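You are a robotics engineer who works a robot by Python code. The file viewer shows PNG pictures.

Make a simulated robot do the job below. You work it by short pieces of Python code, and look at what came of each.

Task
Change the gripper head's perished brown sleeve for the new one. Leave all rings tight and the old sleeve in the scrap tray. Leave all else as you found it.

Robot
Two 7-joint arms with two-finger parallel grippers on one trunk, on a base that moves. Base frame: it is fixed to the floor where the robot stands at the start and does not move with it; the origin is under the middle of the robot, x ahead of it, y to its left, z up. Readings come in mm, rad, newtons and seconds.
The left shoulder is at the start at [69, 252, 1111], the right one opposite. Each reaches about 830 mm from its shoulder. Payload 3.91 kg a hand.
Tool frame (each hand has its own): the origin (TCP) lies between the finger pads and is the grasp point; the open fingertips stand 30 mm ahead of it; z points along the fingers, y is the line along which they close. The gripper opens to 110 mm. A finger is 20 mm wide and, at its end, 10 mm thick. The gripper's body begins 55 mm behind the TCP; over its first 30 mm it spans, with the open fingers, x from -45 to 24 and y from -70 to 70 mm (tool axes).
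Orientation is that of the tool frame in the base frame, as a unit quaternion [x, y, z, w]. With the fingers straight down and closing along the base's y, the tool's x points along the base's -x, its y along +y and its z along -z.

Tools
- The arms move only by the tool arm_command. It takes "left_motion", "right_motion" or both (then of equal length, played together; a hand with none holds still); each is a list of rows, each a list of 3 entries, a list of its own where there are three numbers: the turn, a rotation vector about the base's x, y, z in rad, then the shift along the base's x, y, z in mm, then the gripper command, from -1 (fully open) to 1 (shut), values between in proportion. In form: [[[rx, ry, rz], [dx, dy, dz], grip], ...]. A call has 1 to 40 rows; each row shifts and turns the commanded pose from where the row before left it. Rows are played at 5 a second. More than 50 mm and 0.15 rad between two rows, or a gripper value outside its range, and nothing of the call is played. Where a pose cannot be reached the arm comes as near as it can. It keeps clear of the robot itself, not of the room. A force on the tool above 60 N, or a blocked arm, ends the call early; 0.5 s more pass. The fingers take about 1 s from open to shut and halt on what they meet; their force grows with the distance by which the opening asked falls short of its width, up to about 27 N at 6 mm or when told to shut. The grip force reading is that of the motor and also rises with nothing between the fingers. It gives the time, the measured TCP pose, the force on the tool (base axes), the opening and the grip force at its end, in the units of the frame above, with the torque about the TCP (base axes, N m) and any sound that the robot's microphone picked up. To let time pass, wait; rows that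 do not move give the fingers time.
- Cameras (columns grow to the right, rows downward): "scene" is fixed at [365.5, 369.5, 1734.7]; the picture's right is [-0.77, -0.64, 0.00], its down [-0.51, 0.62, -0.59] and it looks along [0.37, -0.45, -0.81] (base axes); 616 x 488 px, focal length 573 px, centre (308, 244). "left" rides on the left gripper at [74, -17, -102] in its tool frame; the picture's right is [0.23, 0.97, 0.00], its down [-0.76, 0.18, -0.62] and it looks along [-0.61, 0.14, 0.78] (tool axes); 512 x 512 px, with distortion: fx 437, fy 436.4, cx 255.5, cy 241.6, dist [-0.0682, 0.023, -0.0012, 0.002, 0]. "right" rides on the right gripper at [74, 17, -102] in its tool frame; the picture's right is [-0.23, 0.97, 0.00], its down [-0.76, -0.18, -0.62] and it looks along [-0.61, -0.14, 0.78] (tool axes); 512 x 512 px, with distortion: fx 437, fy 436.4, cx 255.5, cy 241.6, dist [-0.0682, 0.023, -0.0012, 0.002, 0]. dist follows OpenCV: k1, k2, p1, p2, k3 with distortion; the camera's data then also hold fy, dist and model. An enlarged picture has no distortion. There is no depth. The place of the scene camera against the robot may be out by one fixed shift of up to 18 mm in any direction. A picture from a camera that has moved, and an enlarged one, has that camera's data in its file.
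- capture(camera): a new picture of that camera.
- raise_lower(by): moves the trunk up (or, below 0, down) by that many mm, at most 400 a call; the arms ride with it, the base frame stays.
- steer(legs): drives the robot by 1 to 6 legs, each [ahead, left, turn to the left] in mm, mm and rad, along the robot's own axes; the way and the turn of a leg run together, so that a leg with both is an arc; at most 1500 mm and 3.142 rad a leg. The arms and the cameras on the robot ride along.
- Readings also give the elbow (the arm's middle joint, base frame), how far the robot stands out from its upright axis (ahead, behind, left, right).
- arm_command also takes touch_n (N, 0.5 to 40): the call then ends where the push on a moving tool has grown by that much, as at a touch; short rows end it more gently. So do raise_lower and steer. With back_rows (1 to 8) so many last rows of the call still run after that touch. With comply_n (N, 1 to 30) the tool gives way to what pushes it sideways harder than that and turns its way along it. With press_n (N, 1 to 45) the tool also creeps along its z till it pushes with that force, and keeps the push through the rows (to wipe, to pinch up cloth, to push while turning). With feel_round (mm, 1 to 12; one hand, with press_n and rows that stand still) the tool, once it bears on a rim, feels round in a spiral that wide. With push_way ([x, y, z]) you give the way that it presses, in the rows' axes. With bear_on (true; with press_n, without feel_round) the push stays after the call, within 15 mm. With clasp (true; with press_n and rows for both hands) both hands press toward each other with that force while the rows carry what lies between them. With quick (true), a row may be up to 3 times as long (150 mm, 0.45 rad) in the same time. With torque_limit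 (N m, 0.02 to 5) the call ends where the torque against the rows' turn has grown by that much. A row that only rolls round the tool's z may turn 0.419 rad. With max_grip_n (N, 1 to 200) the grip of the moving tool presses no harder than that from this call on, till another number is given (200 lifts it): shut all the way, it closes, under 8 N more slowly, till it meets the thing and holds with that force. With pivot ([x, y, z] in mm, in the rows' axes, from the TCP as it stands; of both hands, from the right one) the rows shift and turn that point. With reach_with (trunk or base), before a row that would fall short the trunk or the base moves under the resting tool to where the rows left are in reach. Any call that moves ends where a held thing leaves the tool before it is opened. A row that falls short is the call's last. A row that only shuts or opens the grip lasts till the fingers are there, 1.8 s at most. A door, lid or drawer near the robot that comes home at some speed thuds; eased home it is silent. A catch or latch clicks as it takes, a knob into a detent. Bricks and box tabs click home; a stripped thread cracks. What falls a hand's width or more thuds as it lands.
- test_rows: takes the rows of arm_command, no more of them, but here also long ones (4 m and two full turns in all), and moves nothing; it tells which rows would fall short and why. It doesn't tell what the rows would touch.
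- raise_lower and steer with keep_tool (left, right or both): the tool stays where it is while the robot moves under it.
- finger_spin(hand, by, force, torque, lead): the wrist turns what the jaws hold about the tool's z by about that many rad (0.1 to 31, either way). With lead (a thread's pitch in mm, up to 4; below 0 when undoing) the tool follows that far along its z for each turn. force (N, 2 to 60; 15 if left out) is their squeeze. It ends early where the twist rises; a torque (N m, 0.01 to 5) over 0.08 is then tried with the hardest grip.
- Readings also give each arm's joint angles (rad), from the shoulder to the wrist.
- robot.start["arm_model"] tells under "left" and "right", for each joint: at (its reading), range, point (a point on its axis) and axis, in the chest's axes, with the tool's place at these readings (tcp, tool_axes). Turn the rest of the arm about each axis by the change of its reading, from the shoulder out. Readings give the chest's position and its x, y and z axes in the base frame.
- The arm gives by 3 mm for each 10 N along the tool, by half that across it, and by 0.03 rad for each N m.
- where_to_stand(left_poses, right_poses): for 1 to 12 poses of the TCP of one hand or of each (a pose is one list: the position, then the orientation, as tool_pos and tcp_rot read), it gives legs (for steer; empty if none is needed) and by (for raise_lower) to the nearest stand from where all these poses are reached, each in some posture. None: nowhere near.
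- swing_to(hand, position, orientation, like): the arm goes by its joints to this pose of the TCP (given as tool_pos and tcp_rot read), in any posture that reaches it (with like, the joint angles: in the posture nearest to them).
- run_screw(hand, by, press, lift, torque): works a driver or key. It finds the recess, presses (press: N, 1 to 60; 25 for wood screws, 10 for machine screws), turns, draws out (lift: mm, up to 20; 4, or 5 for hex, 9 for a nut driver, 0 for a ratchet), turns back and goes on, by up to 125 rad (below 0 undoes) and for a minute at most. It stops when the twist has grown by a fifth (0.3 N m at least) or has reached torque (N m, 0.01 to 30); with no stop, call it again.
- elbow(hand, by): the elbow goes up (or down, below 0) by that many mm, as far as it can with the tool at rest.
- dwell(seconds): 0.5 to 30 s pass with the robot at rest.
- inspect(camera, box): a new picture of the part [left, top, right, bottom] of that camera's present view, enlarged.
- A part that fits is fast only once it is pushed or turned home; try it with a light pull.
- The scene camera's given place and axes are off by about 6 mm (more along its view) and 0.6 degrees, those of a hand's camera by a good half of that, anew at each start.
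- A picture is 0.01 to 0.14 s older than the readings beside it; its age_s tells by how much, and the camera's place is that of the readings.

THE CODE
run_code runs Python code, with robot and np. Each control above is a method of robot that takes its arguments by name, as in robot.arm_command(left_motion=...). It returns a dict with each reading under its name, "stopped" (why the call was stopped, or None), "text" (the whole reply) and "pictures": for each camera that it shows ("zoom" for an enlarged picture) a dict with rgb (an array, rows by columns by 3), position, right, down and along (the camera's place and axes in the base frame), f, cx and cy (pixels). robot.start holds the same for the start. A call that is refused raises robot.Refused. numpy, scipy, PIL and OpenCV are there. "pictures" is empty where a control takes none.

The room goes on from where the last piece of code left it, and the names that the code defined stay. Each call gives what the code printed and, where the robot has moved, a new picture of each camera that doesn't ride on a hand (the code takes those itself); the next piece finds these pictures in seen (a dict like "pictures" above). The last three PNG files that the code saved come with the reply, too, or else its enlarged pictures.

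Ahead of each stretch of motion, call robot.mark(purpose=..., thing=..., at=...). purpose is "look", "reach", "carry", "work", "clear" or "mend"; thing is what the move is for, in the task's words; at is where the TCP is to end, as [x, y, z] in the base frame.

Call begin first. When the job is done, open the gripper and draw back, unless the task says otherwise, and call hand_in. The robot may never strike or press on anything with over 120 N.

Request:
begin()

```text
The code runs in /workdir/runs/start0.
t: 0.0
left_tool_pos: [327.9, 163.1, 1205.7]
left_tcp_rot: [0.0, 1.0, -0.001, 0.0]
left_wrist_force: [0.6, 0.4, 0.7]
left_moment: [0.04, -0.02, -0.01]
left_finger_gap: 110.1
left_finger_force: 0.1
left_joint angles: [2.639, 0.688, -1.243, 2.007, 2.306, -1.941, 1.541]
left_elbow: [296.5, 442.2, 1265.4]
right_tool_pos: [392.0, -182.4, 1214.1]
right_tcp_rot: [0.0, 1.0, 0.0, 0.0]
right_wrist_force: [-0.1, 0.1, 0.1]
right_moment: [-0.02, 0.03, 0.0]
right_finger_gap: 110.1
right_finger_force: 0.1
right_joint angles: [0.129, 2.555, 0.963, 1.813, -0.639, 1.592, -2.22]
right_elbow: [190.8, -417.2, 1371.5]
trunk travel left (down, up): [-375.0, 139.0]
robot x, y, heading: [2.1, -0.5, 0.001]
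stands out: [443.0, 300.0, 513.0, 493.0]
chest position: [51.2, -0.1, 1121.0]
chest axes: [[0.8749, 0.0, -0.4843], [0.0, 1.0, 0.0], [0.4843, 0.0, 0.8749]]
at 0 s; pictures: scene
```

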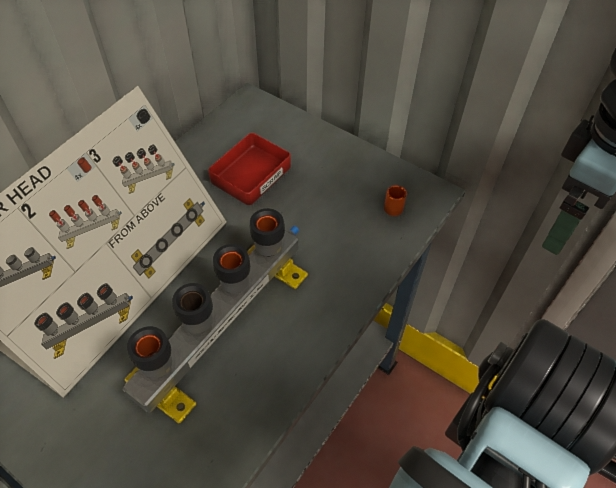

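```python
from PIL import Image
import json
print(robot.start.keys())
p=robot.start['pictures']['scene']
print({k:v for k,v in p.items() if k!='rgb'})
def sv(r,name,cam='zoom'):
    Image.fromarray(np.asarray(r['pictures'][cam]['rgb']).astype(np.uint8)).save(name)
    return r['pictures'][cam]
z1=sv(robot.inspect(camera='scene',box=[0,80,240,320]),'z1.png')
z2=sv(robot.inspect(camera='scene',box=[110,190,330,430]),'z2.png')
z3=sv(robot.inspect(camera='scene',box=[0,230,170,400]),'z3.png')
print(z1['rgb'].shape)
```

```text
dict_keys(['stopped', 'text', 't', 'left_tool_pos', 'left_tcp_rot', 'left_wrist_force', 'left_moment', 'left_finger_gap', 'left_finger_force', 'left_joint angles', 'left_elbow', 'right_tool_pos', 'right_tcp_rot', 'right_wrist_force', 'right_moment', 'right_finger_gap', 'right_finger_force', 'right_joint angles', 'right_elbow', 'trunk travel left (down, up)', 'robot x, y, heading', 'stands out', 'chest position', 'chest axes', 'pictures', 'arm_model'])
{'position': array([ 365.5,  369.5, 1734.7]), 'right': array([-0.771 , -0.6368,  0.    ]), 'down': array([-0.5148,  0.6233, -0.5886]), 'along': array([ 0.3748, -0.4538, -0.8084]), 'f': 573.4, 'cx': 308.0, 'cy': 244.0, 'age_s': 0.111}
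(488, 616, 3)
at 0 s; pictures: z1.png, z2.png, z3.png
```

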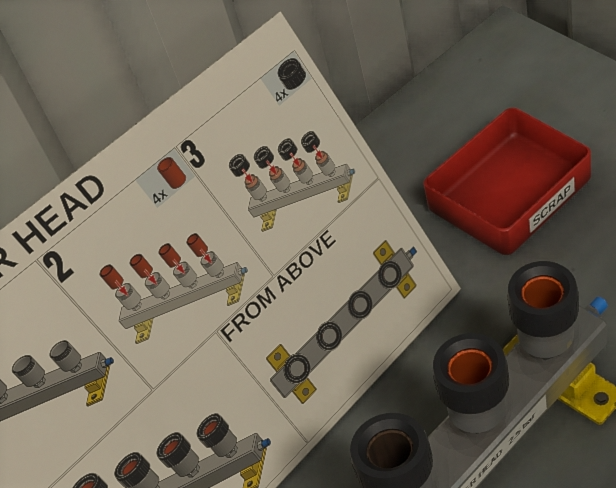

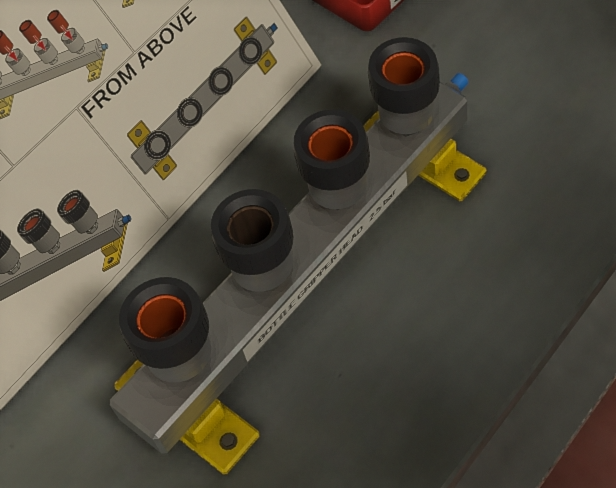

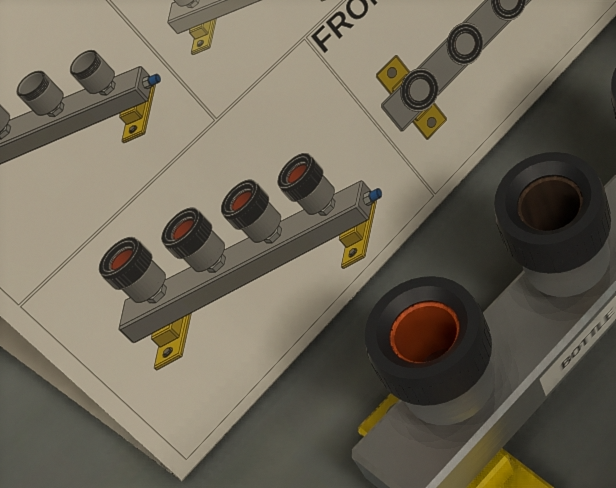

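```python
z1=sv(robot.inspect(camera='scene',box=[30,140,190,260]),'z1.png')
z2=sv(robot.inspect(camera='scene',box=[350,165,440,235]),'z2.png')
z3=sv(robot.inspect(camera='scene',box=[140,260,250,350]),'z3.png')
```

```text
at 0 s; pictures: z1.png, z2.png, z3.png
```

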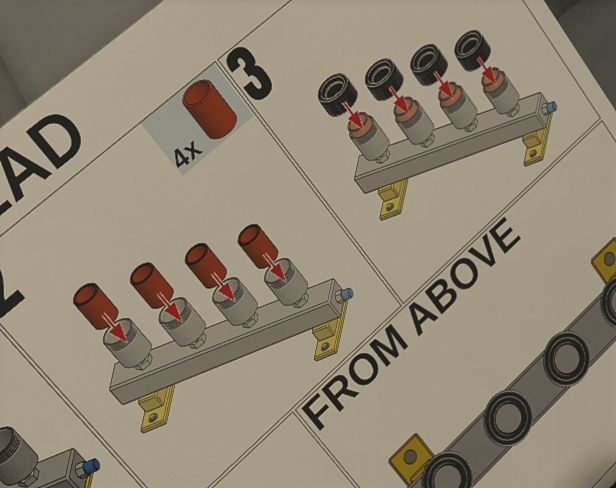

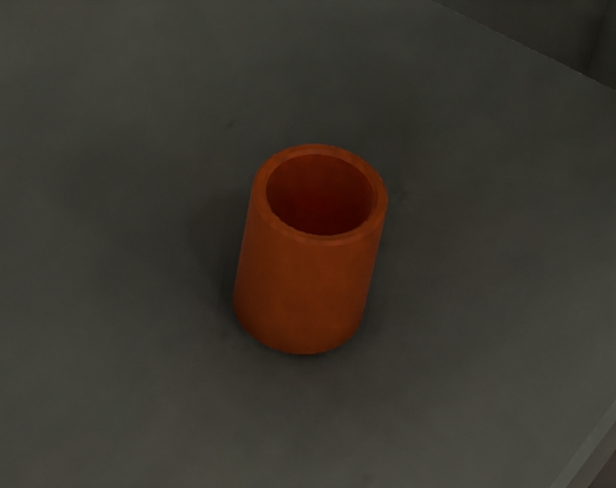

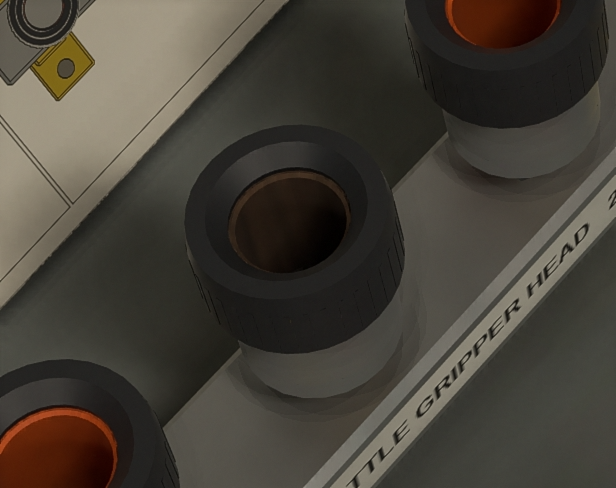

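```python
L0=sv(robot.capture(camera='left'),'l.png','left')
R0=sv(robot.capture(camera='right'),'r.png','right')
for P in (L0,R0): print({k:v for k,v in P.items() if k!='rgb'})
print(robot.start['arm_model'])
```

```text
{'position': array([ 252.8,  145.7, 1307.7]), 'right': array([-2.279e-01,  9.736e-01, -1.000e-04]), 'down': array([0.7612, 0.1783, 0.6235]), 'along': array([ 0.6071,  0.1421, -0.7818]), 'f': 437.0, 'cx': 255.5, 'cy': 241.6, 'fy': 436.4, 'dist': array([-0.0682,  0.023 , -0.0012,  0.002 ,  0.    ]), 'model': 'radial', 'age_s': 0.016}
{'position': array([ 316.4, -166.1, 1316.2]), 'right': array([0.2266, 0.974 , 0.    ]), 'down': array([ 0.7604, -0.1769,  0.6248]), 'along': array([ 0.6086, -0.1416, -0.7808]), 'f': 437.0, 'cx': 255.5, 'cy': 241.6, 'fy': 436.4, 'dist': array([-0.0682,  0.023 , -0.0012,  0.002 ,  0.    ]), 'model': 'radial', 'age_s': 0.039}
{'left': {'at': [2.63876, 0.68749, -1.2425, 2.00713, 2.30488, -1.9415, 1.5413], 'range': [[-1.15192, 2.96706], [-0.40143, 2.56563], [-2.56563, 2.56563], [0.03491, 2.51327], [-2.86234, 2.86234], [-2.00713, 2.00713], [-3.00197, 3.00197]], 'point': [[20.0, 182.0, 0.0], [20.0, 252.0, 0.0], [57.2, 315.4, 67.6], [144.2, 441.2, 245.8], [139.5, 357.7, 305.5], [107.9, 163.1, 374.8], [134.6, 163.1, 326.6]], 'axis': [[0.0, -1.0, 0.0], [-0.8762, 0.0, 0.4819], [-0.3724, -0.6345, -0.6772], [0.928, -0.2492, -0.2768], [0.1512, 0.9312, -0.3316], [-0.8745, -0.0304, -0.4841], [-0.4843, 0.0011, 0.8749]], 'slides': [False, False, False, False, False, False, False], 'tcp': [200.0, 162.9, 208.5], 'tool_axes': [[-0.8749, -0.0009, -0.4843], [-0.0002, 1.0, -0.0014], [0.4843, -0.0011, -0.8749]]}, 'right': {'at': [0.12828, 2.55481, 0.96342, 1.81305, -0.63914, 1.59087, -2.21971], 'range': [[-1.15192, 2.96706], [-0.40143, 2.56563], [-2.56563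, 2.56563], [0.03491, 2.51327], [-2.86234, 2.86234], [-2.00713, 2.00713], [-3.00197, 3.00197]], 'point': [[20.0, -182.0, 0.0], [20.0, -252.0, 0.0], [9.4, -307.3, 82.5], [-0.2, -415.7, 290.6], [51.3, -348.6, 348.9], [159.6, -182.2, 413.8], [186.3, -182.2, 365.7]], 'axis': [[0.0, -1.0, 0.0], [-0.9918, 0.0, -0.128], [-0.1066, -0.5536, 0.8259], [-0.8549, 0.4753, 0.2082], [0.5185, 0.7967, 0.3104], [-0.697, 0.6042, -0.3862], [0.4847, 0.0001, -0.8747]], 'slides': [False, False, False, False, False, False, False], 'tcp': [251.7, -182.2, 247.6], 'tool_axes': [[-0.8747, -0.0002, -0.4847], [-0.0002, 1.0, 0.0], [0.4847, 0.0001, -0.8747]]}}
at 0 s; pictures: l.png, r.png
```

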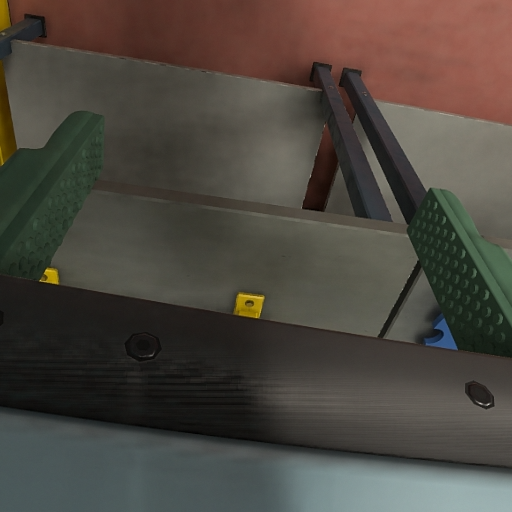

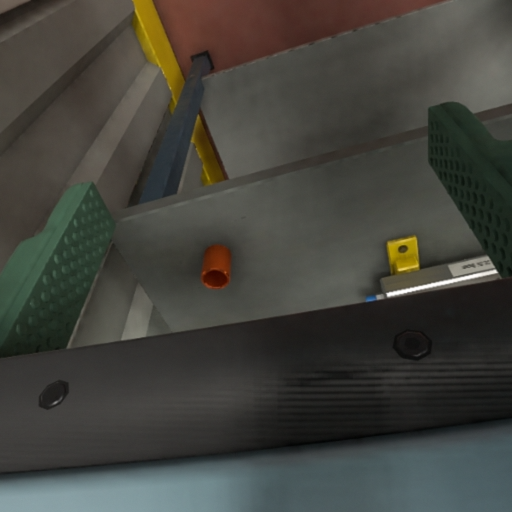

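```python
ZL1=sv(robot.inspect(camera='left',box=[380,270,480,370]),'z1.png')
ZR1=sv(robot.inspect(camera='right',box=[170,220,270,320]),'z2.png')
ZR2=sv(robot.inspect(camera='right',box=[350,200,510,360]),'z3.png')
for P in (ZL1,ZR1,ZR2): print({k:v for k,v in P.items() if k!='rgb'}, P['rgb'].shape)
```

```text
{'position': array([ 252.8,  145.7, 1307.7]), 'right': array([-2.279e-01,  9.736e-01, -1.000e-04]), 'down': array([0.7612, 0.1783, 0.6235]), 'along': array([ 0.6071,  0.1421, -0.7818]), 'f': 2156.1, 'cx': -617.1, 'cy': -139.0, 'age_s': 0.016} (512, 512, 3)
{'position': array([ 316.4, -166.1, 1316.2]), 'right': array([0.2266, 0.974 , 0.    ]), 'down': array([ 0.7604, -0.1769,  0.6248]), 'along': array([ 0.6086, -0.1416, -0.7808]), 'f': 2221.1, 'cx': 437.8, 'cy': 110.3, 'age_s': 0.039} (512, 512, 3)
{'position': array([ 316.4, -166.1, 1316.2]), 'right': array([0.2266, 0.974 , 0.    ]), 'down': array([ 0.7604, -0.1769,  0.6248]), 'along': array([ 0.6086, -0.1416, -0.7808]), 'f': 1351.6, 'cx': -292.9, 'cy': 133.2, 'age_s': 0.039} (512, 512, 3)
at 0 s; pictures: z1.png, z2.png, z3.png
```

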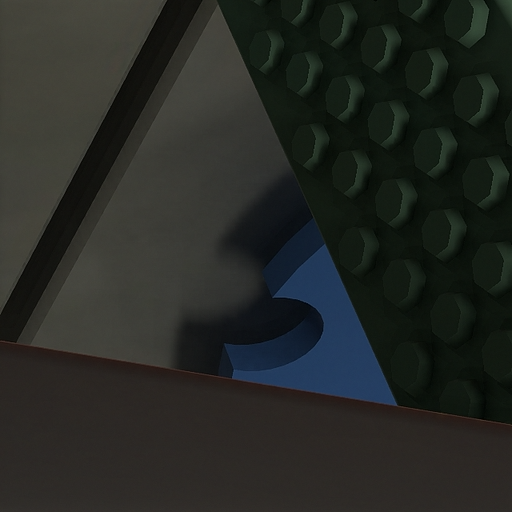

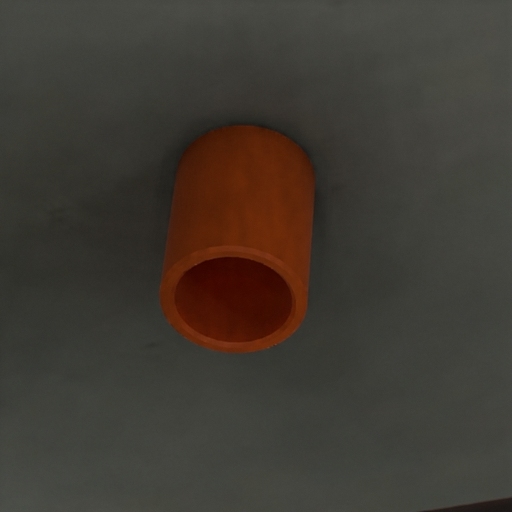

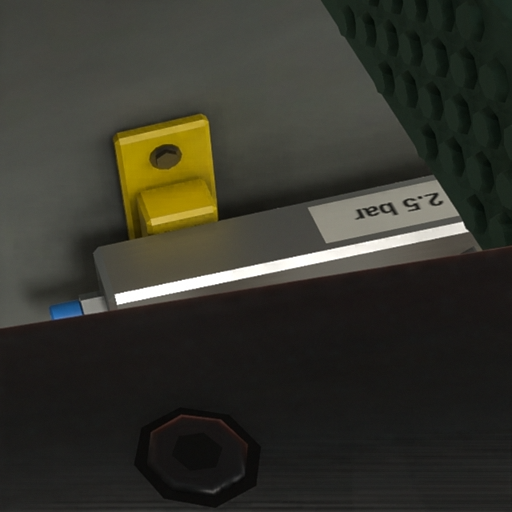

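```python
import cv2
from scipy.spatial.transform import Rotation as Rot
def ray(P,u,v):
    if 'dist' in P and P.get('dist') is not None:
        K=np.array([[P['f'],0,P['cx']],[0,P.get('fy',P['f']),P['cy']],[0,0,1]])
        x,y=cv2.undistortPoints(np.array([[[u,v]]],float),K,np.array(P['dist'],float))[0,0]
    else:
        x=(u-P['cx'])/P['f']; y=(v-P['cy'])/P['f']
    d=np.array(P['along'])+x*np.array(P['right'])+y*np.array(P['down'])
    return np.array(P['position'],float),d/np.linalg.norm(d)
def proj(P,X):
    X=np.atleast_2d(X)-np.array(P['position'])
    c=np.stack([X@P['right'],X@P['down'],X@P['along']],1)
    if 'dist' in P and P.get('dist') is not None:
        K=np.array([[P['f'],0,P['cx']],[0,P.get('fy',P['f']),P['cy']],[0,0,1]])
        return cv2.projectPoints(c.reshape(-1,1,3),np.zeros(3),np.zeros(3),K,np.array(P['dist'],float))[0][:,0]
    return np.stack([P['cx']+P['f']*c[:,0]/c[:,2],P['cy']+P['f']*c[:,1]/c[:,2]],1)
def tri(*rs):
    A=np.zeros((3,3));b=np.zeros(3)
    for o,d in rs:
        M=np.eye(3)-np.outer(d,d);A+=M;b+=M@o
    X=np.linalg.solve(A,b)
    return X.round(1),[round(float(np.linalg.norm(np.cross(X-o,d))),1) for o,d in rs]
def onz(P,u,v,z):
    o,d=ray(P,u,v);return (o+d*(z-o[2])/d[2])
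S0=robot.start['pictures']['scene']
ZS_new=z2; ZS_ring=z3
print('sleeve top',tri(ray(ZS_new,319,194),ray(ZR1,234,299)))
ZS_b=sv(robot.inspect(camera='scene',box=[255,215,335,295]),'z1.png')
ZS_c=sv(robot.inspect(camera='scene',box=[120,350,210,430]),'z2.png')
ZL2=sv(robot.inspect(camera='left',box=[210,265,290,345]),'z3.png')
```

```text
sleeve top (array([ 703.7, -312.5,  885.5]), [1.1, 1.1])
at 0 s; pictures: z1.png, z2.png, z3.png
```

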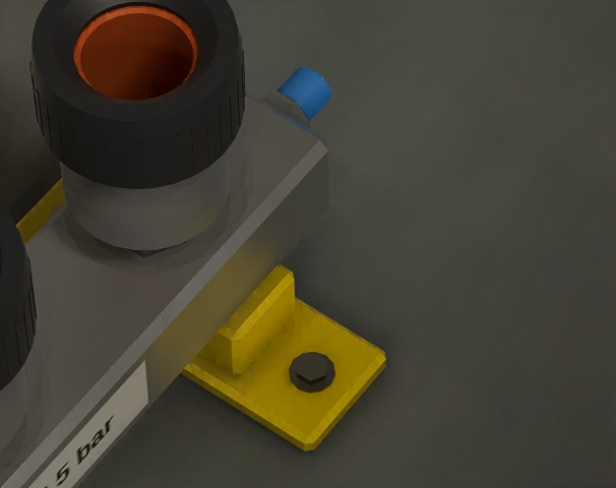

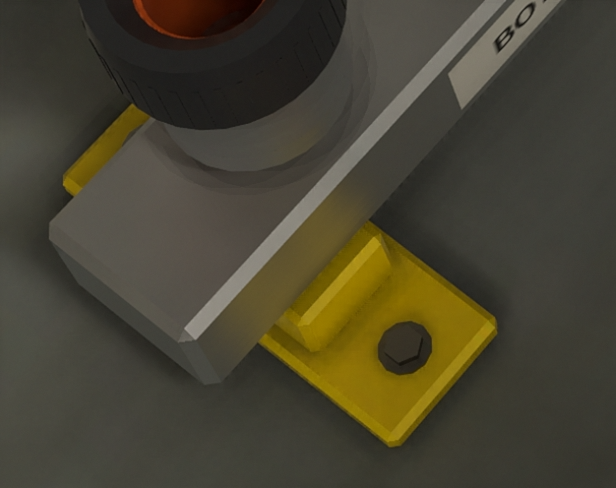

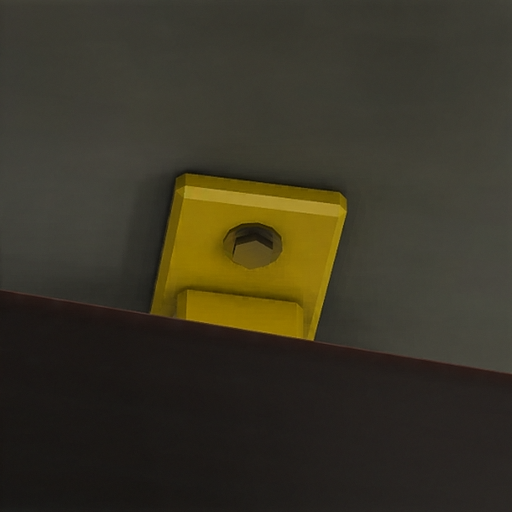

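```python
print('bolt R',tri(ray(ZS_b,312,369),ray(ZR2,166,159)))
print('bolt L',tri(ray(ZS_c,404,345),ray(ZL2,253,252)))
print('bar corner R', tri(ray(ZS_b,322,146),ray(ZR2,116,299)))
print('foot corner', tri(ray(ZS_b,384,357),ray(ZR2,116,135)), tri(ray(ZS_b,311,443),ray(ZR2,207,119)))
print('foot corner L', tri(ray(ZS_c,494,322),ray(ZL2,180,182)), tri(ray(ZS_c,394,440),ray(ZL2,344,200)))
for z in (930,950,970,990,1010):
    print(z,[onz(S0,u,v,z).round(0) for u,v in ((149,344),(191,300),(231,260),(267,222))])
# sleeve bottom
for z in (830,835,840,845): print(z,onz(ZS_new,300,301,z).round(1),onz(ZR1,246,178,z).round(1))
```

```text
bolt R (array([744.2, -54.8, 850.7]), [3.3, 3.3])
bolt L (array([727.1, 247. , 852.5]), [0.3, 0.3])
bar corner R (array([769.8, -90.5, 904.9]), [2.7, 2.7])
foot corner (array([732.5, -75. , 843.3]), [4.2, 4.2]) (array([728.4, -36. , 847.4]), [3.9, 3.9])
foot corner L (array([716.9, 226.7, 843.8]), [0.5, 0.5]) (array([713.4, 265.3, 844.8]), [1.0, 1.0])
930 [array([806., 221., 930.]), array([813., 125., 930.]), array([818.,  27., 930.]), array([826., -73., 930.])]
950 [array([795., 224., 950.]), array([802., 131., 950.]), array([807.,  36., 950.]), array([815., -62., 950.])]
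970 [array([784., 228., 970.]), array([791., 137., 970.]), array([796.,  44., 970.]), array([803., -51., 970.])]
990 [array([773., 232., 990.]), array([780., 143., 990.]), array([784.,  53., 990.]), array([792., -40., 990.])]
1010 [array([ 762.,  235., 1010.]), array([ 769.,  149., 1010.]), array([ 773.,   61., 1010.]), array([ 780.,  -29., 1010.])]
830 [ 707.1 -319.7  830. ] [ 707.2 -313.6  830. ]
835 [ 705.2 -315.9  835. ] [ 703.1 -312.1  835. ]
840 [ 703.3 -312.1  840. ] [ 699.1 -310.6  840. ]
845 [ 701.4 -308.3  845. ] [ 695.1 -309.1  845. ]
at 0 s; pictures: none, as the robot has not moved
```

```python
zb=838
for n,(u,v) in dict(corner=(465,190),edge=(243,488),back=(252,86),plA=(226,224),plB=(65,396)).items(): print(n,onz(S0,u,v,zb).round(0))
ZT=sv(robot.inspect(camera='scene',box=[195,120,305,210]),'z1.png')
ZA=sv(robot.inspect(camera='scene',box=[100,305,200,385]),'z2.png')
ZB=sv(robot.inspect(camera='scene',box=[200,200,300,290]),'z3.png')
q=[0,1,0,0]
print(robot.where_to_stand(left_poses=[[782,141,985]+q,[782,141,1080]+q],right_poses=[[782,141,985]+q,[782,141,1080]+q,[703,-312,870]+q,[930,-200,900]+q])['text'])
```

```text
corner [ 618. -448.  838.]
edge [571. 271. 838.]
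back [1187. -412.  838.]
plA [938. -68. 838.]
plB [891. 352. 838.]
legs: [[375.0, 75.0, 0.0]]
by: 0.0
at 0 s; pictures: scene, z1.png, z2.png, z3.png
```

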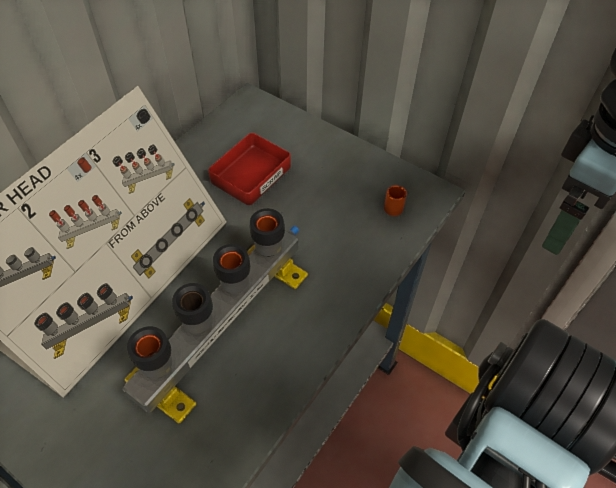

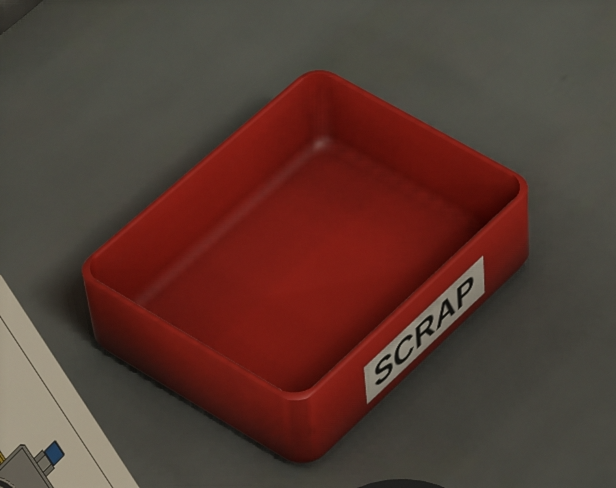

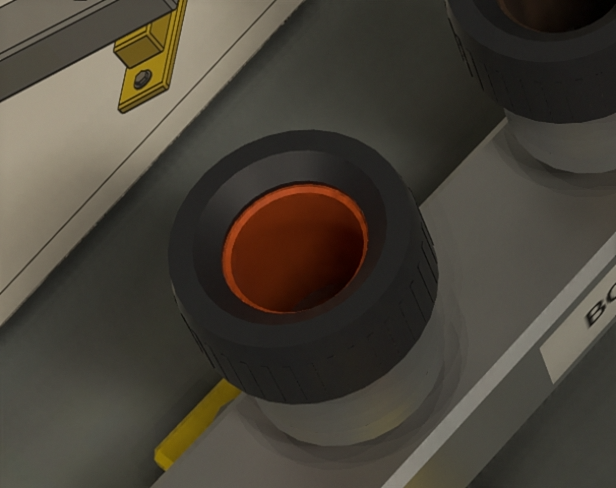

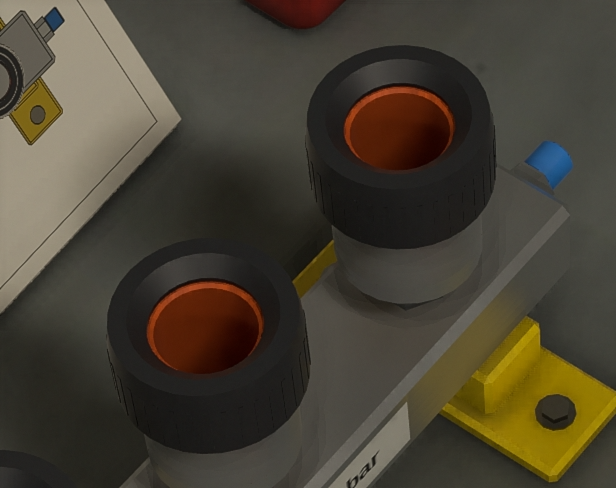

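```python
for z in (868,873,878,883):
    print(z,[onz(ZT,u,v,z).round(0) for u,v in ((318,66),(533,183),(299,402),(80,268))])
print('bottom',[onz(ZT,u,v,838).round(0) for u,v in ((530,258),(302,466),(92,342))])
def qdown(yaw,tilt=0):
    # fingers down, yaw about base z; tilt>0 points the fingers forward (away along the yawed x)
    return (Rot.from_euler('z',yaw)*Rot.from_euler('y',-tilt)*Rot.from_quat([0,1,0,0]))
def Q(yaw,tilt=0): return list(qdown(np.radians(yaw),np.radians(tilt)).as_quat())
for nm,kw in dict(
  Lring=dict(left_poses=[[782,141,985]+Q(0),[782,141,1080]+Q(0)]),
  Lring_m90=dict(left_poses=[[782,141,985]+Q(-90),[782,141,1080]+Q(-90)]),
  Rring=dict(right_poses=[[782,141,985]+Q(0),[782,141,1060]+Q(0)]),
  Rring45=dict(right_poses=[[782,141,985]+Q(45),[782,141,1060]+Q(45)]),
  Rnew=dict(right_poses=[[703,-312,890]+Q(0)]),
  Rtray=dict(right_poses=[[950,-215,910]+Q(0)]),
  Rtray30=dict(right_poses=[[950,-215,910]+Q(0,30)]),
  ).items():
    r=robot.where_to_stand(**kw);print(nm,r['text'].replace('\n',' '))
```

```text
868 [array([1054., -272.,  868.]), array([ 944., -277.,  868.]), array([ 938., -136.,  868.]), array([1048., -132.,  868.])]
873 [array([1050., -268.,  873.]), array([ 941., -273.,  873.]), array([ 934., -133.,  873.]), array([1044., -129.,  873.])]
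878 [array([1046., -264.,  878.]), array([ 938., -269.,  878.]), array([ 931., -130.,  878.]), array([1040., -127.,  878.])]
883 [array([1042., -260.,  883.]), array([ 934., -265.,  883.]), array([ 928., -127.,  883.]), array([1036., -124.,  883.])]
bottom [array([ 938., -267.,  838.]), array([ 935., -131.,  838.]), array([1040., -125.,  838.])]
Lring legs: [[225.0, -75.0, 0.0]] by: 0.0
Lring_m90 legs: [[225.0, -75.0, 0.0]] by: 0.0
Rring legs: [[300.0, 150.0, 0.0]] by: 0.0
Rring45 legs: [[300.0, 150.0, 0.0]] by: 0.0
Rnew legs: [[150.0, 0.0, 0.0]] by: 0.0
Rtray legs: [[375.0, 0.0, 0.0]] by: 0.0
Rtray30 legs: [[300.0, 0.0, 0.0]] by: 0.0
at 0 s; pictures: scene
```

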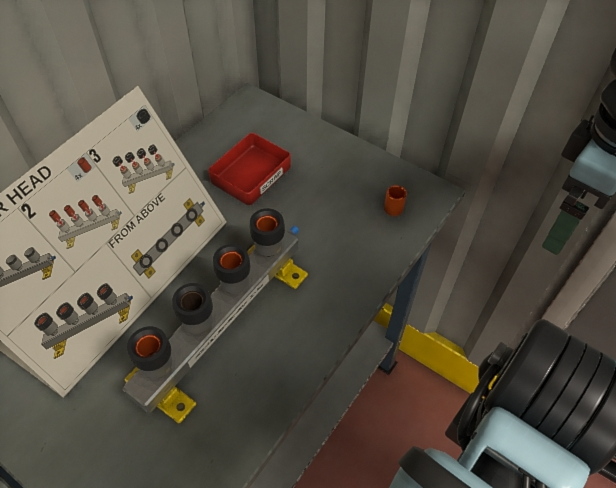

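```python
print('feet',onz(L0,322,72,0).round(0),onz(L0,351,76,0).round(0),onz(L0,35,26,0).round(0),onz(R0,202,61,0).round(0),onz(S0,388,368,0).round(0))
print('edge L',[onz(L0,u,v,838).round(0) for u,v in ((110,192),(250,211),(400,234))], [onz(R0,u,v,838).round(0) for u,v in ((118,219),(250,183),(420,143))])
for z in (100,150,200,250): print('shelf',z,[onz(L0,u,v,z).round(0) for u,v in ((50,45),(310,88))],[onz(R0,u,v,z).round(0) for u,v in ((215,70),(430,5))],[onz(S0,u,v,z).round(0) for u,v in ((385,355),(296,486))])
print('floor seen',[onz(S0,u,v,0).round(0) for u,v in ((390,485),(440,440),(470,400),(420,440))])
def cur(st,h): return np.array(st[h+'_tool_pos'],float),Rot.from_quat(st[h+'_tcp_rot'])
ST=robot.start
def test(h,pos,R):
    p0,R0_=cur(ST,h)
    rows=[[list((R*R0_.inv()).as_rotvec()),list(np.array(pos)-p0),-1]]
    return robot.test_rows(**{h+'_motion':rows})['text']
for b in ((230,0),(230,80)):
    b3=np.array([b[0],b[1],0])
    print(b,'L ring',test('left',np.array([782,141,985])-b3,qdown(0)))
    print(b,'R ring',test('right',np.array([782,141,985])-b3,qdown(0.6)))
    print(b,'R tray',test('right',np.array([975,-197,900])-b3,qdown(0)))
    print(b,'R tray30',test('right',np.array([975,-197,900])-b3,qdown(0,0.5)))
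```

```text
feet [601. 428.   0.] [592. 515.   0.] [ 656. -397.    0.] [ 648. -404.    0.] [ 655. -387.    0.]
edge L [array([581.,  32., 838.]), array([569., 212., 838.]), array([560., 420., 838.])] [array([ 609., -426.,  838.]), array([ 595., -238.,  838.]), array([586., -27., 838.])]
shelf 100 [array([ 665., -319.,  100.]), array([624., 388., 100.])] [array([ 654., -359.,  100.]), array([617., 216., 100.])] [array([ 670., -372.,  100.]), array([634.,  95., 100.])]
shelf 150 [array([ 648., -300.,  150.]), array([609., 378., 150.])] [array([ 640., -351.,  150.]), array([605., 200., 150.])] [array([ 660., -350.,  150.]), array([626., 103., 150.])]
shelf 200 [array([ 631., -280.,  200.]), array([594., 368., 200.])] [array([ 626., -343.,  200.]), array([593., 185., 200.])] [array([ 651., -327.,  200.]), array([618., 112., 200.])]
shelf 250 [array([ 614., -261.,  250.]), array([578., 358., 250.])] [array([ 612., -335.,  250.]), array([580., 169., 250.])] [array([ 642., -304.,  250.]), array([609., 120., 250.])]
floor seen [array([445., -95.,   0.]), array([ 402., -296.,    0.]), array([ 396., -462.,    0.]), array([ 448., -258.,    0.])]
(230, 0) L ring every row is in reach
(230, 0) R ring right hand would fall short: row 1 (row 1: joint 2 at its end (1 is at the shoulder); short by 363.0 mm and 0.524 rad; no clear posture reaches the last pose from here; it does with the base 100.0 mm ahead and 0.0 to the left; it does with the tool turned by [0.262, -0.052, 0.0] rad about the base axes; with reach_with the robot looks for a place from which the rows are in reach)
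(230, 0) R tray right hand would fall short: row 1 (row 1: joint 2 at its end (1 is at the shoulder); short by 240.0 mm and 0.0 rad; no clear posture reaches the last pose from here; it does with the base 100.0 mm ahead and 0.0 to the left; it does with the tool turned by [0.0, -0.524, 0.0] rad about the base axes; with reach_with the robot looks for a place from which the rows are in reach)
(230, 0) R tray30 right hand would fall short: row 1 (row 1: joint 2 at its end (1 is at the shoulder); short by 126.0 mm and 0.14 rad; another posture of the arm reaches the last pose; with reach_with the robot looks for a place from which the rows are in reach)
(230, 80) L ring every row is in reach
(230, 80) R ring right hand would fall short: row 1 (row 1: joint 2 at its end (1 is at the shoulder); short by 296.0 mm and 0.489 rad; another posture of the arm reaches the last pose; with reach_with the robot looks for a place from which the rows are in reach)
(230, 80) R tray right hand would fall short: row 1 (row 1: joint 2 at its end (1 is at the shoulder); short by 169.0 mm and 0.0 rad; no clear posture reaches the last pose from here; it does with the base 100.0 mm ahead and 0.0 to the left; it does with the tool turned by [0.0, -0.524, 0.0] rad about the base axes; with reach_with the robot looks for a place from which the rows are in reach)
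(230, 80) R tray30 right hand would fall short: row 1 (row 1: joint 2 at its end (1 is at the shoulder); short by 24.0 mm and 0.017 rad; another posture of the arm reaches the last pose; with reach_with the robot looks for a place from which the rows are in reach)
at 0 s; pictures: scene
```

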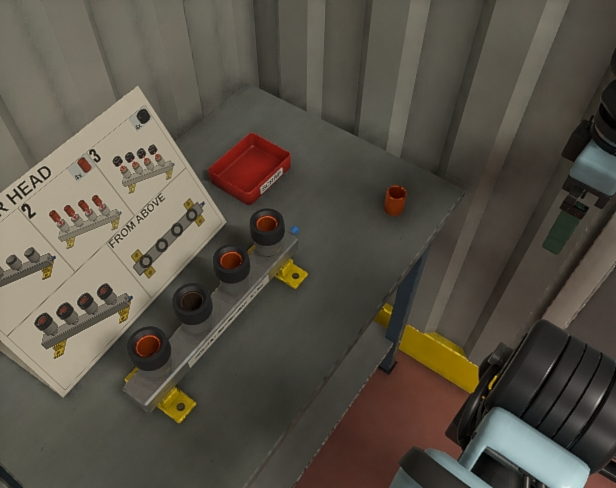

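```python
from scipy.optimize import least_squares
AM=robot.start['arm_model']
def fk(h,q,chest=None,full=False):
    m=AM[h]; R=np.eye(3); t=np.zeros(3); pts=[]
    for i in range(7):
        p=np.array(m['point'][i]); a=np.array(m['axis'][i]); a=a/np.linalg.norm(a)
        pts.append(R@p+t)
        Ri=Rot.from_rotvec(a*(q[i]-m['at'][i])).as_matrix()
        t=R@(p-Ri@p)+t; R=R@Ri
    P=R@np.array(m['tcp'])+t; Rt=R@np.array(m['tool_axes']).T
    cp,cR=chest
    P=cR@P+cp; Rt=cR@Rt
    if full: return P,Rt,[cR@x+cp for x in pts]
    return P,Rt
def chest_of(st): return np.array(st['chest position'],float),np.array(st['chest axes'],float).T
C0=chest_of(robot.start)
for h in ('left','right'):
    P,Rt,pts=fk(h,robot.start[h+'_joint angles'],C0,True);print(P.round(1),Rt.round(2).tolist(),pts[3].round(0))
def chest_at(bx,by,th):
    Rz=Rot.from_euler('z',th).as_matrix()
    return Rz@(C0[0]-np.array([2.1,-.5,0]))+np.array([bx,by,0]),Rz@C0[1]
def ik(h,pos,R,chest,q0,w=0.02,qref=None):
    rg=np.array(AM[h]['range']); Rm=R.as_matrix()
    mid=rg.mean(1); half=(rg[:,1]-rg[:,0])/2
    def f(q):
        P,Rt=fk(h,q,chest)
        e=np.r_[(P-pos)/10,Rot.from_matrix(Rt@Rm.T).as_rotvec()*20]
        return np.r_[e, w*((q-mid)/half)**3*3 if qref is None else w*(q-qref)]
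    s=least_squares(f,np.clip(q0,rg[:,0]+1e-3,rg[:,1]-1e-3),bounds=(rg[:,0],rg[:,1]))
    err=np.linalg.norm(f(s.x)[:6]); marg=np.minimum(s.x-rg[:,0],rg[:,1]-s.x)
    return s.x,err,marg
def iks(h,pos,R,chest,n=14):
    rg=np.array(AM[h]['range']); out=[]; rs=np.random.RandomState(0)
    for k in range(n):
        q,e,m=ik(h,np.array(pos,float),R,chest,rs.uniform(rg[:,0],rg[:,1]))
        if e<0.1 and not any(np.abs(q-o[0]).max()<0.3 for o in out): out.append((q,m.min(),fk(h,q,chest,True)[2][3]))
    return sorted(out,key=lambda o:-o[1])
ch=chest_at(260,70,0.06)
for nm,h,p,R in (('Lring','left',[782,141,985],qdown(0)),('Lring-90','left',[782,141,985],qdown(-1.5)),('Rring','right',[782,141,985],qdown(0.6)),('Rnew','right',[703,-312,890],qdown(0)),('Rtray','right',[970,-197,905],qdown(0,0.3)),('Rtray0','right',[965,-197,905],qdown(0,0.))):
    print(nm)
    for q,m,el in iks(h,p,R,ch): print('  ',q.round(2),round(m,2),el.round(0))
```

```text
[ 327.   162.9 1206.6] [[-1.0, -0.0, -0.0], [-0.0, 1.0, -0.0], [0.0, -0.0, -1.0]] [ 296.  441. 1266.]
[ 391.2 -182.5 1215.9] [[-1.0, -0.0, 0.0], [-0.0, 1.0, -0.0], [-0.0, -0.0, -1.0]] [ 192. -416. 1375.]
Lring
   [ 2.29  0.28 -1.68  1.5  -1.36  1.54 -2.  ] 0.47 [ 628.  409. 1178.]
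   [ 2.26  0.28 -1.64  1.5   1.75 -1.57  1.15] 0.44 [ 630.  409. 1170.]
Lring-90
   [ 2.26  0.28 -1.64  1.5   1.75 -1.57 -0.35] 0.44 [ 630.  409. 1170.]
   [ 2.36  0.27 -1.78  1.5  -1.28  1.47  2.77] 0.23 [ 624.  405. 1198.]
Rring
   [ 2.27  0.06 -1.65  1.29 -1.37  1.56 -2.45] 0.45 [ 668. -146. 1173.]
   [ 2.25  0.06 -1.62  1.29  1.75 -1.58  0.69] 0.43 [ 670. -146. 1167.]
Rnew
   [-0.2   1.95  0.43  2.04  1.7  -1.17  0.71] 0.48 [ 468. -474. 1197.]
   [ 1.84  1.38 -1.41  2.04 -1.64  1.53 -2.42] 0.47 [ 453. -492. 1094.]
   [ 2.6  -0.34  2.27  2.04  1.28  0.93  1.78] 0.07 [ 623.  -72. 1257.]
Rtray
   [ 1.94  0.63 -1.39  1.13  1.27 -1.36  0.56] 0.65 [ 636. -331. 1078.]
   [ 2.05  0.63 -1.61  1.13 -1.73  1.26 -2.56] 0.44 [ 637. -333. 1103.]
   [-0.88  2.55  1.11  1.13 -1.44  1.07 -2.56] 0.01 [ 640. -322. 1153.]
   [ 2.27 -0.39  2.04  1.13  1.42  1.06  2.48] 0.01 [ 649.  -56. 1159.]
   [ 1.81 -0.4   1.14  1.13  2.1   1.5   2.57] 0.0 [ 644.  -54. 1042.]
Rtray0
   [ 2.03  0.41 -1.5   0.67  1.5  -1.57  0.32] 0.44 [ 664. -264. 1098.]
   [ 2.07  0.41 -1.63  0.67 -1.53  1.53 -2.82] 0.18 [ 664. -264. 1107.]
   [ 2.   -0.23  1.41  0.67 -1.41 -1.6  -0.38] 0.17 [ 669. -112. 1091.]
   [ 2.09 -0.23  1.69  0.67  1.47  1.51  2.76] 0.17 [ 669. -111. 1111.]
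at 0 s; pictures: none, as the robot has not moved
```

```python
ZW=sv(robot.inspect(camera='scene',box=[360,220,616,440]),'z1.png')
ZW2=sv(robot.inspect(camera='right',box=[0,0,260,260]),'z2.png')
ZW3=sv(robot.inspect(camera='scene',box=[360,0,616,260]),'z3.png')
print([onz(S0,u,v,0).round(0) for u,v in ((400,351),(440,373),(476,393))])
print([onz(R0,u,v,0).round(0) for u,v in ((152,0),(186,75),(226,178))])
```

```text
[array([ 658., -461.,    0.]), array([ 516., -479.,    0.]), array([ 393., -494.,    0.])]
[array([ 460., -489.,    0.]), array([ 675., -463.,    0.]), array([1044., -440.,    0.])]
at 0 s; pictures: z1.png, z2.png, z3.png
```

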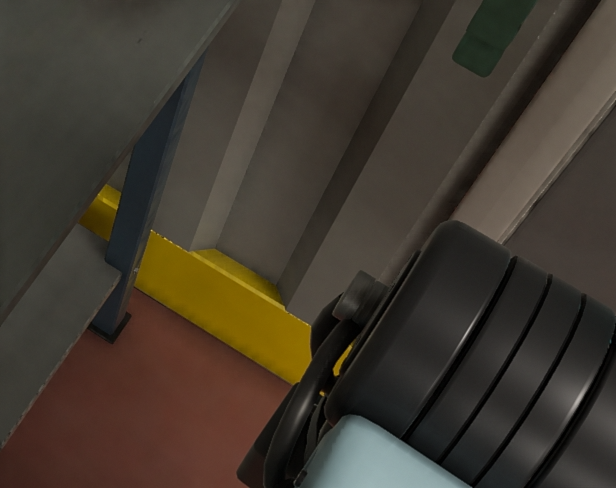

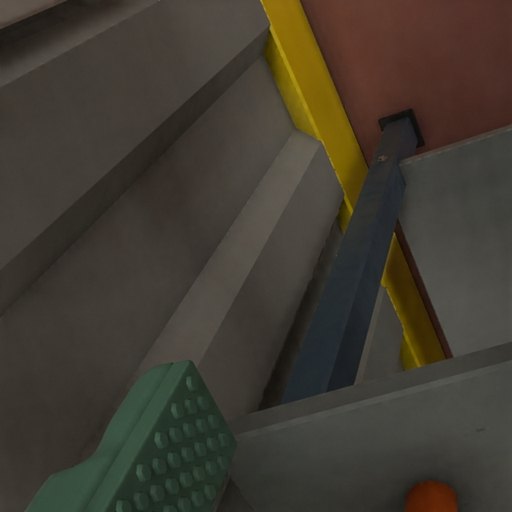

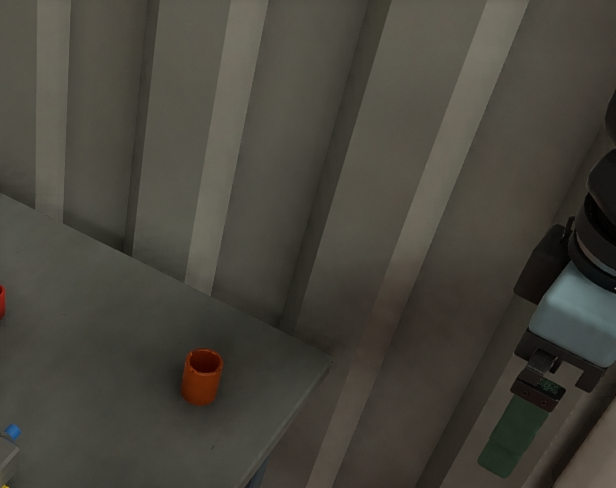

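```python
robot.mark(purpose='reach',thing="ring over the brown sleeve",at=[782,141,1000])
ST=robot.steer(legs=[[252,192,0.06]])
print(ST['text'])
L1=sv(robot.capture(camera='left'),'l.png','left')
R1=sv(robot.capture(camera='right'),'r.png','right')
```

```text
t: 2.4
left_tool_pos: [563.2, 378.7, 1206.3]
left_tcp_rot: [-0.03, 1.0, 0.0, 0.001]
left_wrist_force: [0.0, -0.6, -0.2]
left_moment: [0.04, -0.01, 0.02]
left_finger_gap: 110.1
left_finger_force: 0.0
left_joint angles: [2.639, 0.688, -1.243, 2.007, 2.306, -1.941, 1.541]
left_elbow: [519.0, 657.1, 1267.5]
right_tool_pos: [647.1, 37.2, 1216.7]
right_tcp_rot: [-0.03, 1.0, 0.0, 0.001]
right_wrist_force: [-0.1, -0.2, 0.3]
right_moment: [0.02, -0.07, 0.02]
right_finger_gap: 110.1
right_finger_force: 0.2
right_joint angles: [0.129, 2.555, 0.963, 1.813, -0.639, 1.592, -2.22]
right_elbow: [463.6, -205.1, 1373.3]
trunk travel left (down, up): [-375.0, 139.0]
robot x, y, heading: [247.7, 196.8, 0.053]
stands out: [442.0, 300.0, 512.0, 494.0]
chest position: [298.2, 200.5, 1121.5]
chest axes: [[0.874, 0.0514, -0.4833], [-0.0582, 0.9983, 0.0008], [0.4825, 0.0275, 0.8755]]
at 2 s; pictures: scene, l.png, r.png
```

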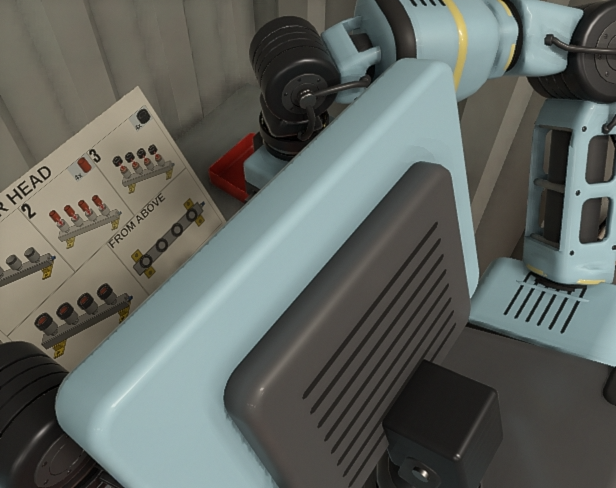

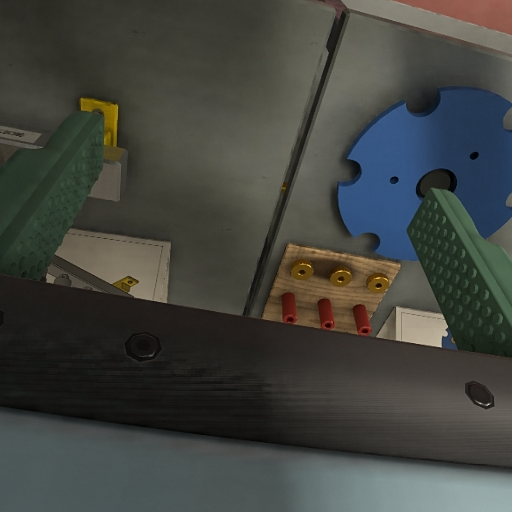

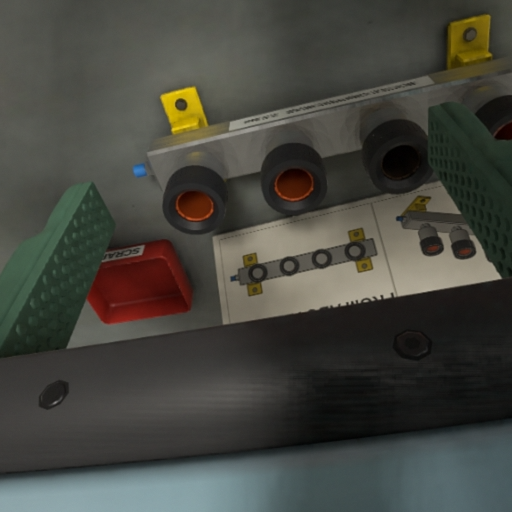

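```python
RA=sv(robot.inspect(camera='right',box=[352,108,448,204]),'z1.png')
RB=sv(robot.inspect(camera='right',box=[246,130,342,226]),'z2.png')
RC=sv(robot.inspect(camera='right',box=[146,148,242,244]),'z3.png')
RD=robot.inspect(camera='right',box=[135,60,231,156])['pictures']['zoom']
RE=robot.inspect(camera='right',box=[416,0,512,96])['pictures']['zoom']
LD=robot.inspect(camera='left',box=[60,80,156,176])['pictures']['zoom']
RT=robot.inspect(camera='right',box=[70,220,210,360])['pictures']['zoom']
```

```text
at 2 s; pictures: z1.png, z2.png, z3.png
```

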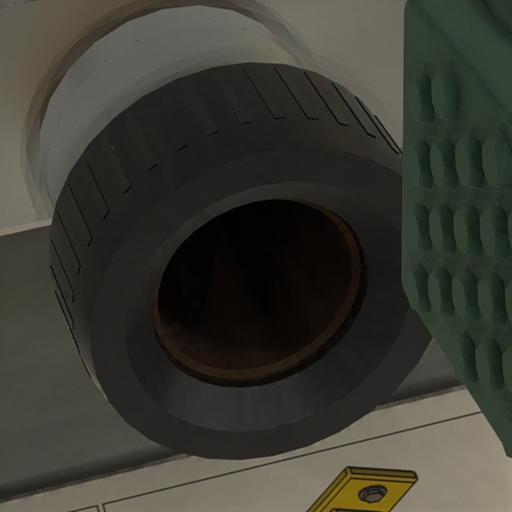

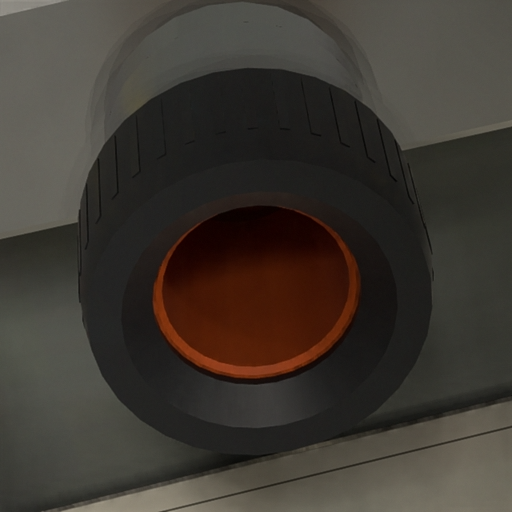

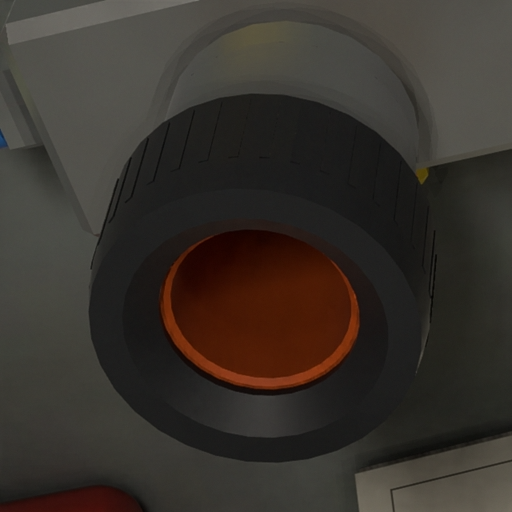

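```python
def save(P,name,gamma=1.0):
    a=np.asarray(P['rgb']).astype(float)/255
    Image.fromarray((255*a**gamma).astype(np.uint8)).save(name)
a=np.concatenate([RD['rgb'],RE['rgb']],1);Image.fromarray(a.astype(np.uint8)).save('z1.png')
a=np.concatenate([LD['rgb'],RT['rgb']],1);Image.fromarray(a.astype(np.uint8)).save('z2.png')
print('ring1',tri(ray(RC,256,325),ray(ZB,400,117)))
print('ring2',tri(ray(RB,259,309),ray(ZB,204,316)))
print('ring3',tri(ray(RA,264,302),ray(ZS_ring,287,212)))
```

```text
ring1 (array([799.5, -49.8, 969.7]), [4.0, 4.0])
ring2 (array([784.8,  49.6, 984.2]), [4.8, 4.8])
ring3 (array([774.8, 143.2, 989.5]), [5.6, 5.6])
at 2 s; pictures: z1.png, z2.png
```

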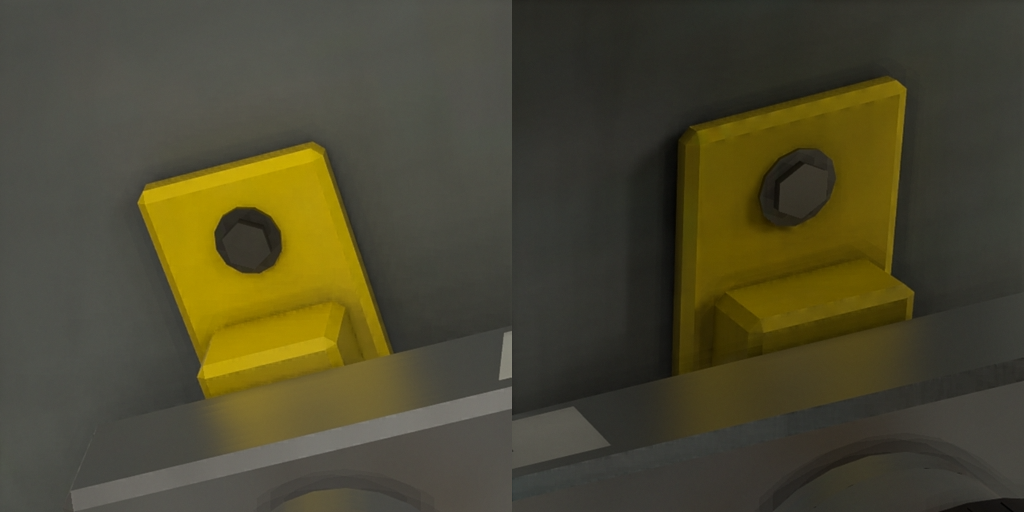

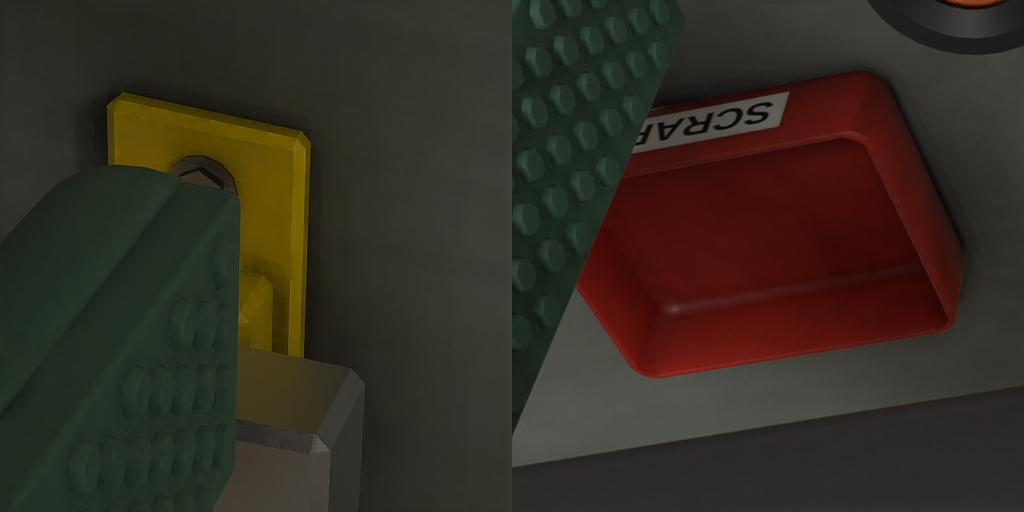

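```python
print('boltR',tri(ray(ZR2,166,159),ray(RD,247,243)))
print('boltL',tri(ray(ZL2,253,252),ray(RE,802-512,192)), tri(ray(LD,200,192),ray(RE,802-512,192)),tri(ray(LD,200,192),ray(ZL2,253,252)))
print('cornerL',tri(ray(LD,114,101),ray(RE,686-512,135)),tri(ray(LD,304,139),ray(RE,899-512,85)))
def fitcirc(P,pts,z):
    X=np.array([onz(P,u,v,z) for u,v in pts])[:,:2]
    A=np.c_[2*X,np.ones(len(X))];s=np.linalg.lstsq(A,(X**2).sum(1),rcond=None)[0]
    r=np.sqrt(s[2]+s[0]**2+s[1]**2);return s[:2].round(1),round(2*r,1),round(np.std(np.linalg.norm(X-s[:2],axis=1)),2)
pC=[(89,305),(100,365),(150,424),(210,453),(270,462),(340,449),(395,409),(420,355)]
pB=[(88,335),(115,395),(170,437),(250,455),(330,438),(395,390),(428,325)]
pA=[(104,395),(140,435),(185,455),(235,460),(300,447),(360,416),(410,370),(432,335)]
for z in (975,980,985,990):
    print(z,fitcirc(RC,pC,z),fitcirc(RB,pB,z),fitcirc(RA,pA,z))
```

```text
boltR (array([729.9, -57.1, 863. ]), [0.9, 0.9])
boltL (array([708.3, 241.7, 869. ]), [2.0, 2.0]) (array([713.2, 244.3, 861.1]), [3.1, 3.1]) (array([715.8, 245. , 862.9]), [0.2, 0.2])
cornerL (array([701.5, 224.1, 853.6]), [3.6, 3.6]) (array([698.7, 262.5, 854.6]), [3.0, 3.0])
975 (array([792.7, -47.3]), np.float64(59.5), np.float64(0.06)) (array([785.9,  49.9]), np.float64(59.3), np.float64(0.06)) (array([778.7, 147.1]), np.float64(59.6), np.float64(0.13))
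980 (array([789.5, -45.8]), np.float64(58.7), np.float64(0.06)) (array([782.8,  50. ]), np.float64(58.4), np.float64(0.06)) (array([775.6, 145.7]), np.float64(58.7), np.float64(0.13))
985 (array([786.3, -44.4]), np.float64(57.8), np.float64(0.06)) (array([779.6,  50. ]), np.float64(57.6), np.float64(0.06)) (array([772.6, 144.3]), np.float64(57.9), np.float64(0.13))
990 (array([783., -43.]), np.float64(56.9), np.float64(0.06)) (array([776.5,  50. ]), np.float64(56.7), np.float64(0.06)) (array([769.6, 142.9]), np.float64(57.0), np.float64(0.13))
at 2 s; pictures: none, as the robot has not moved
```

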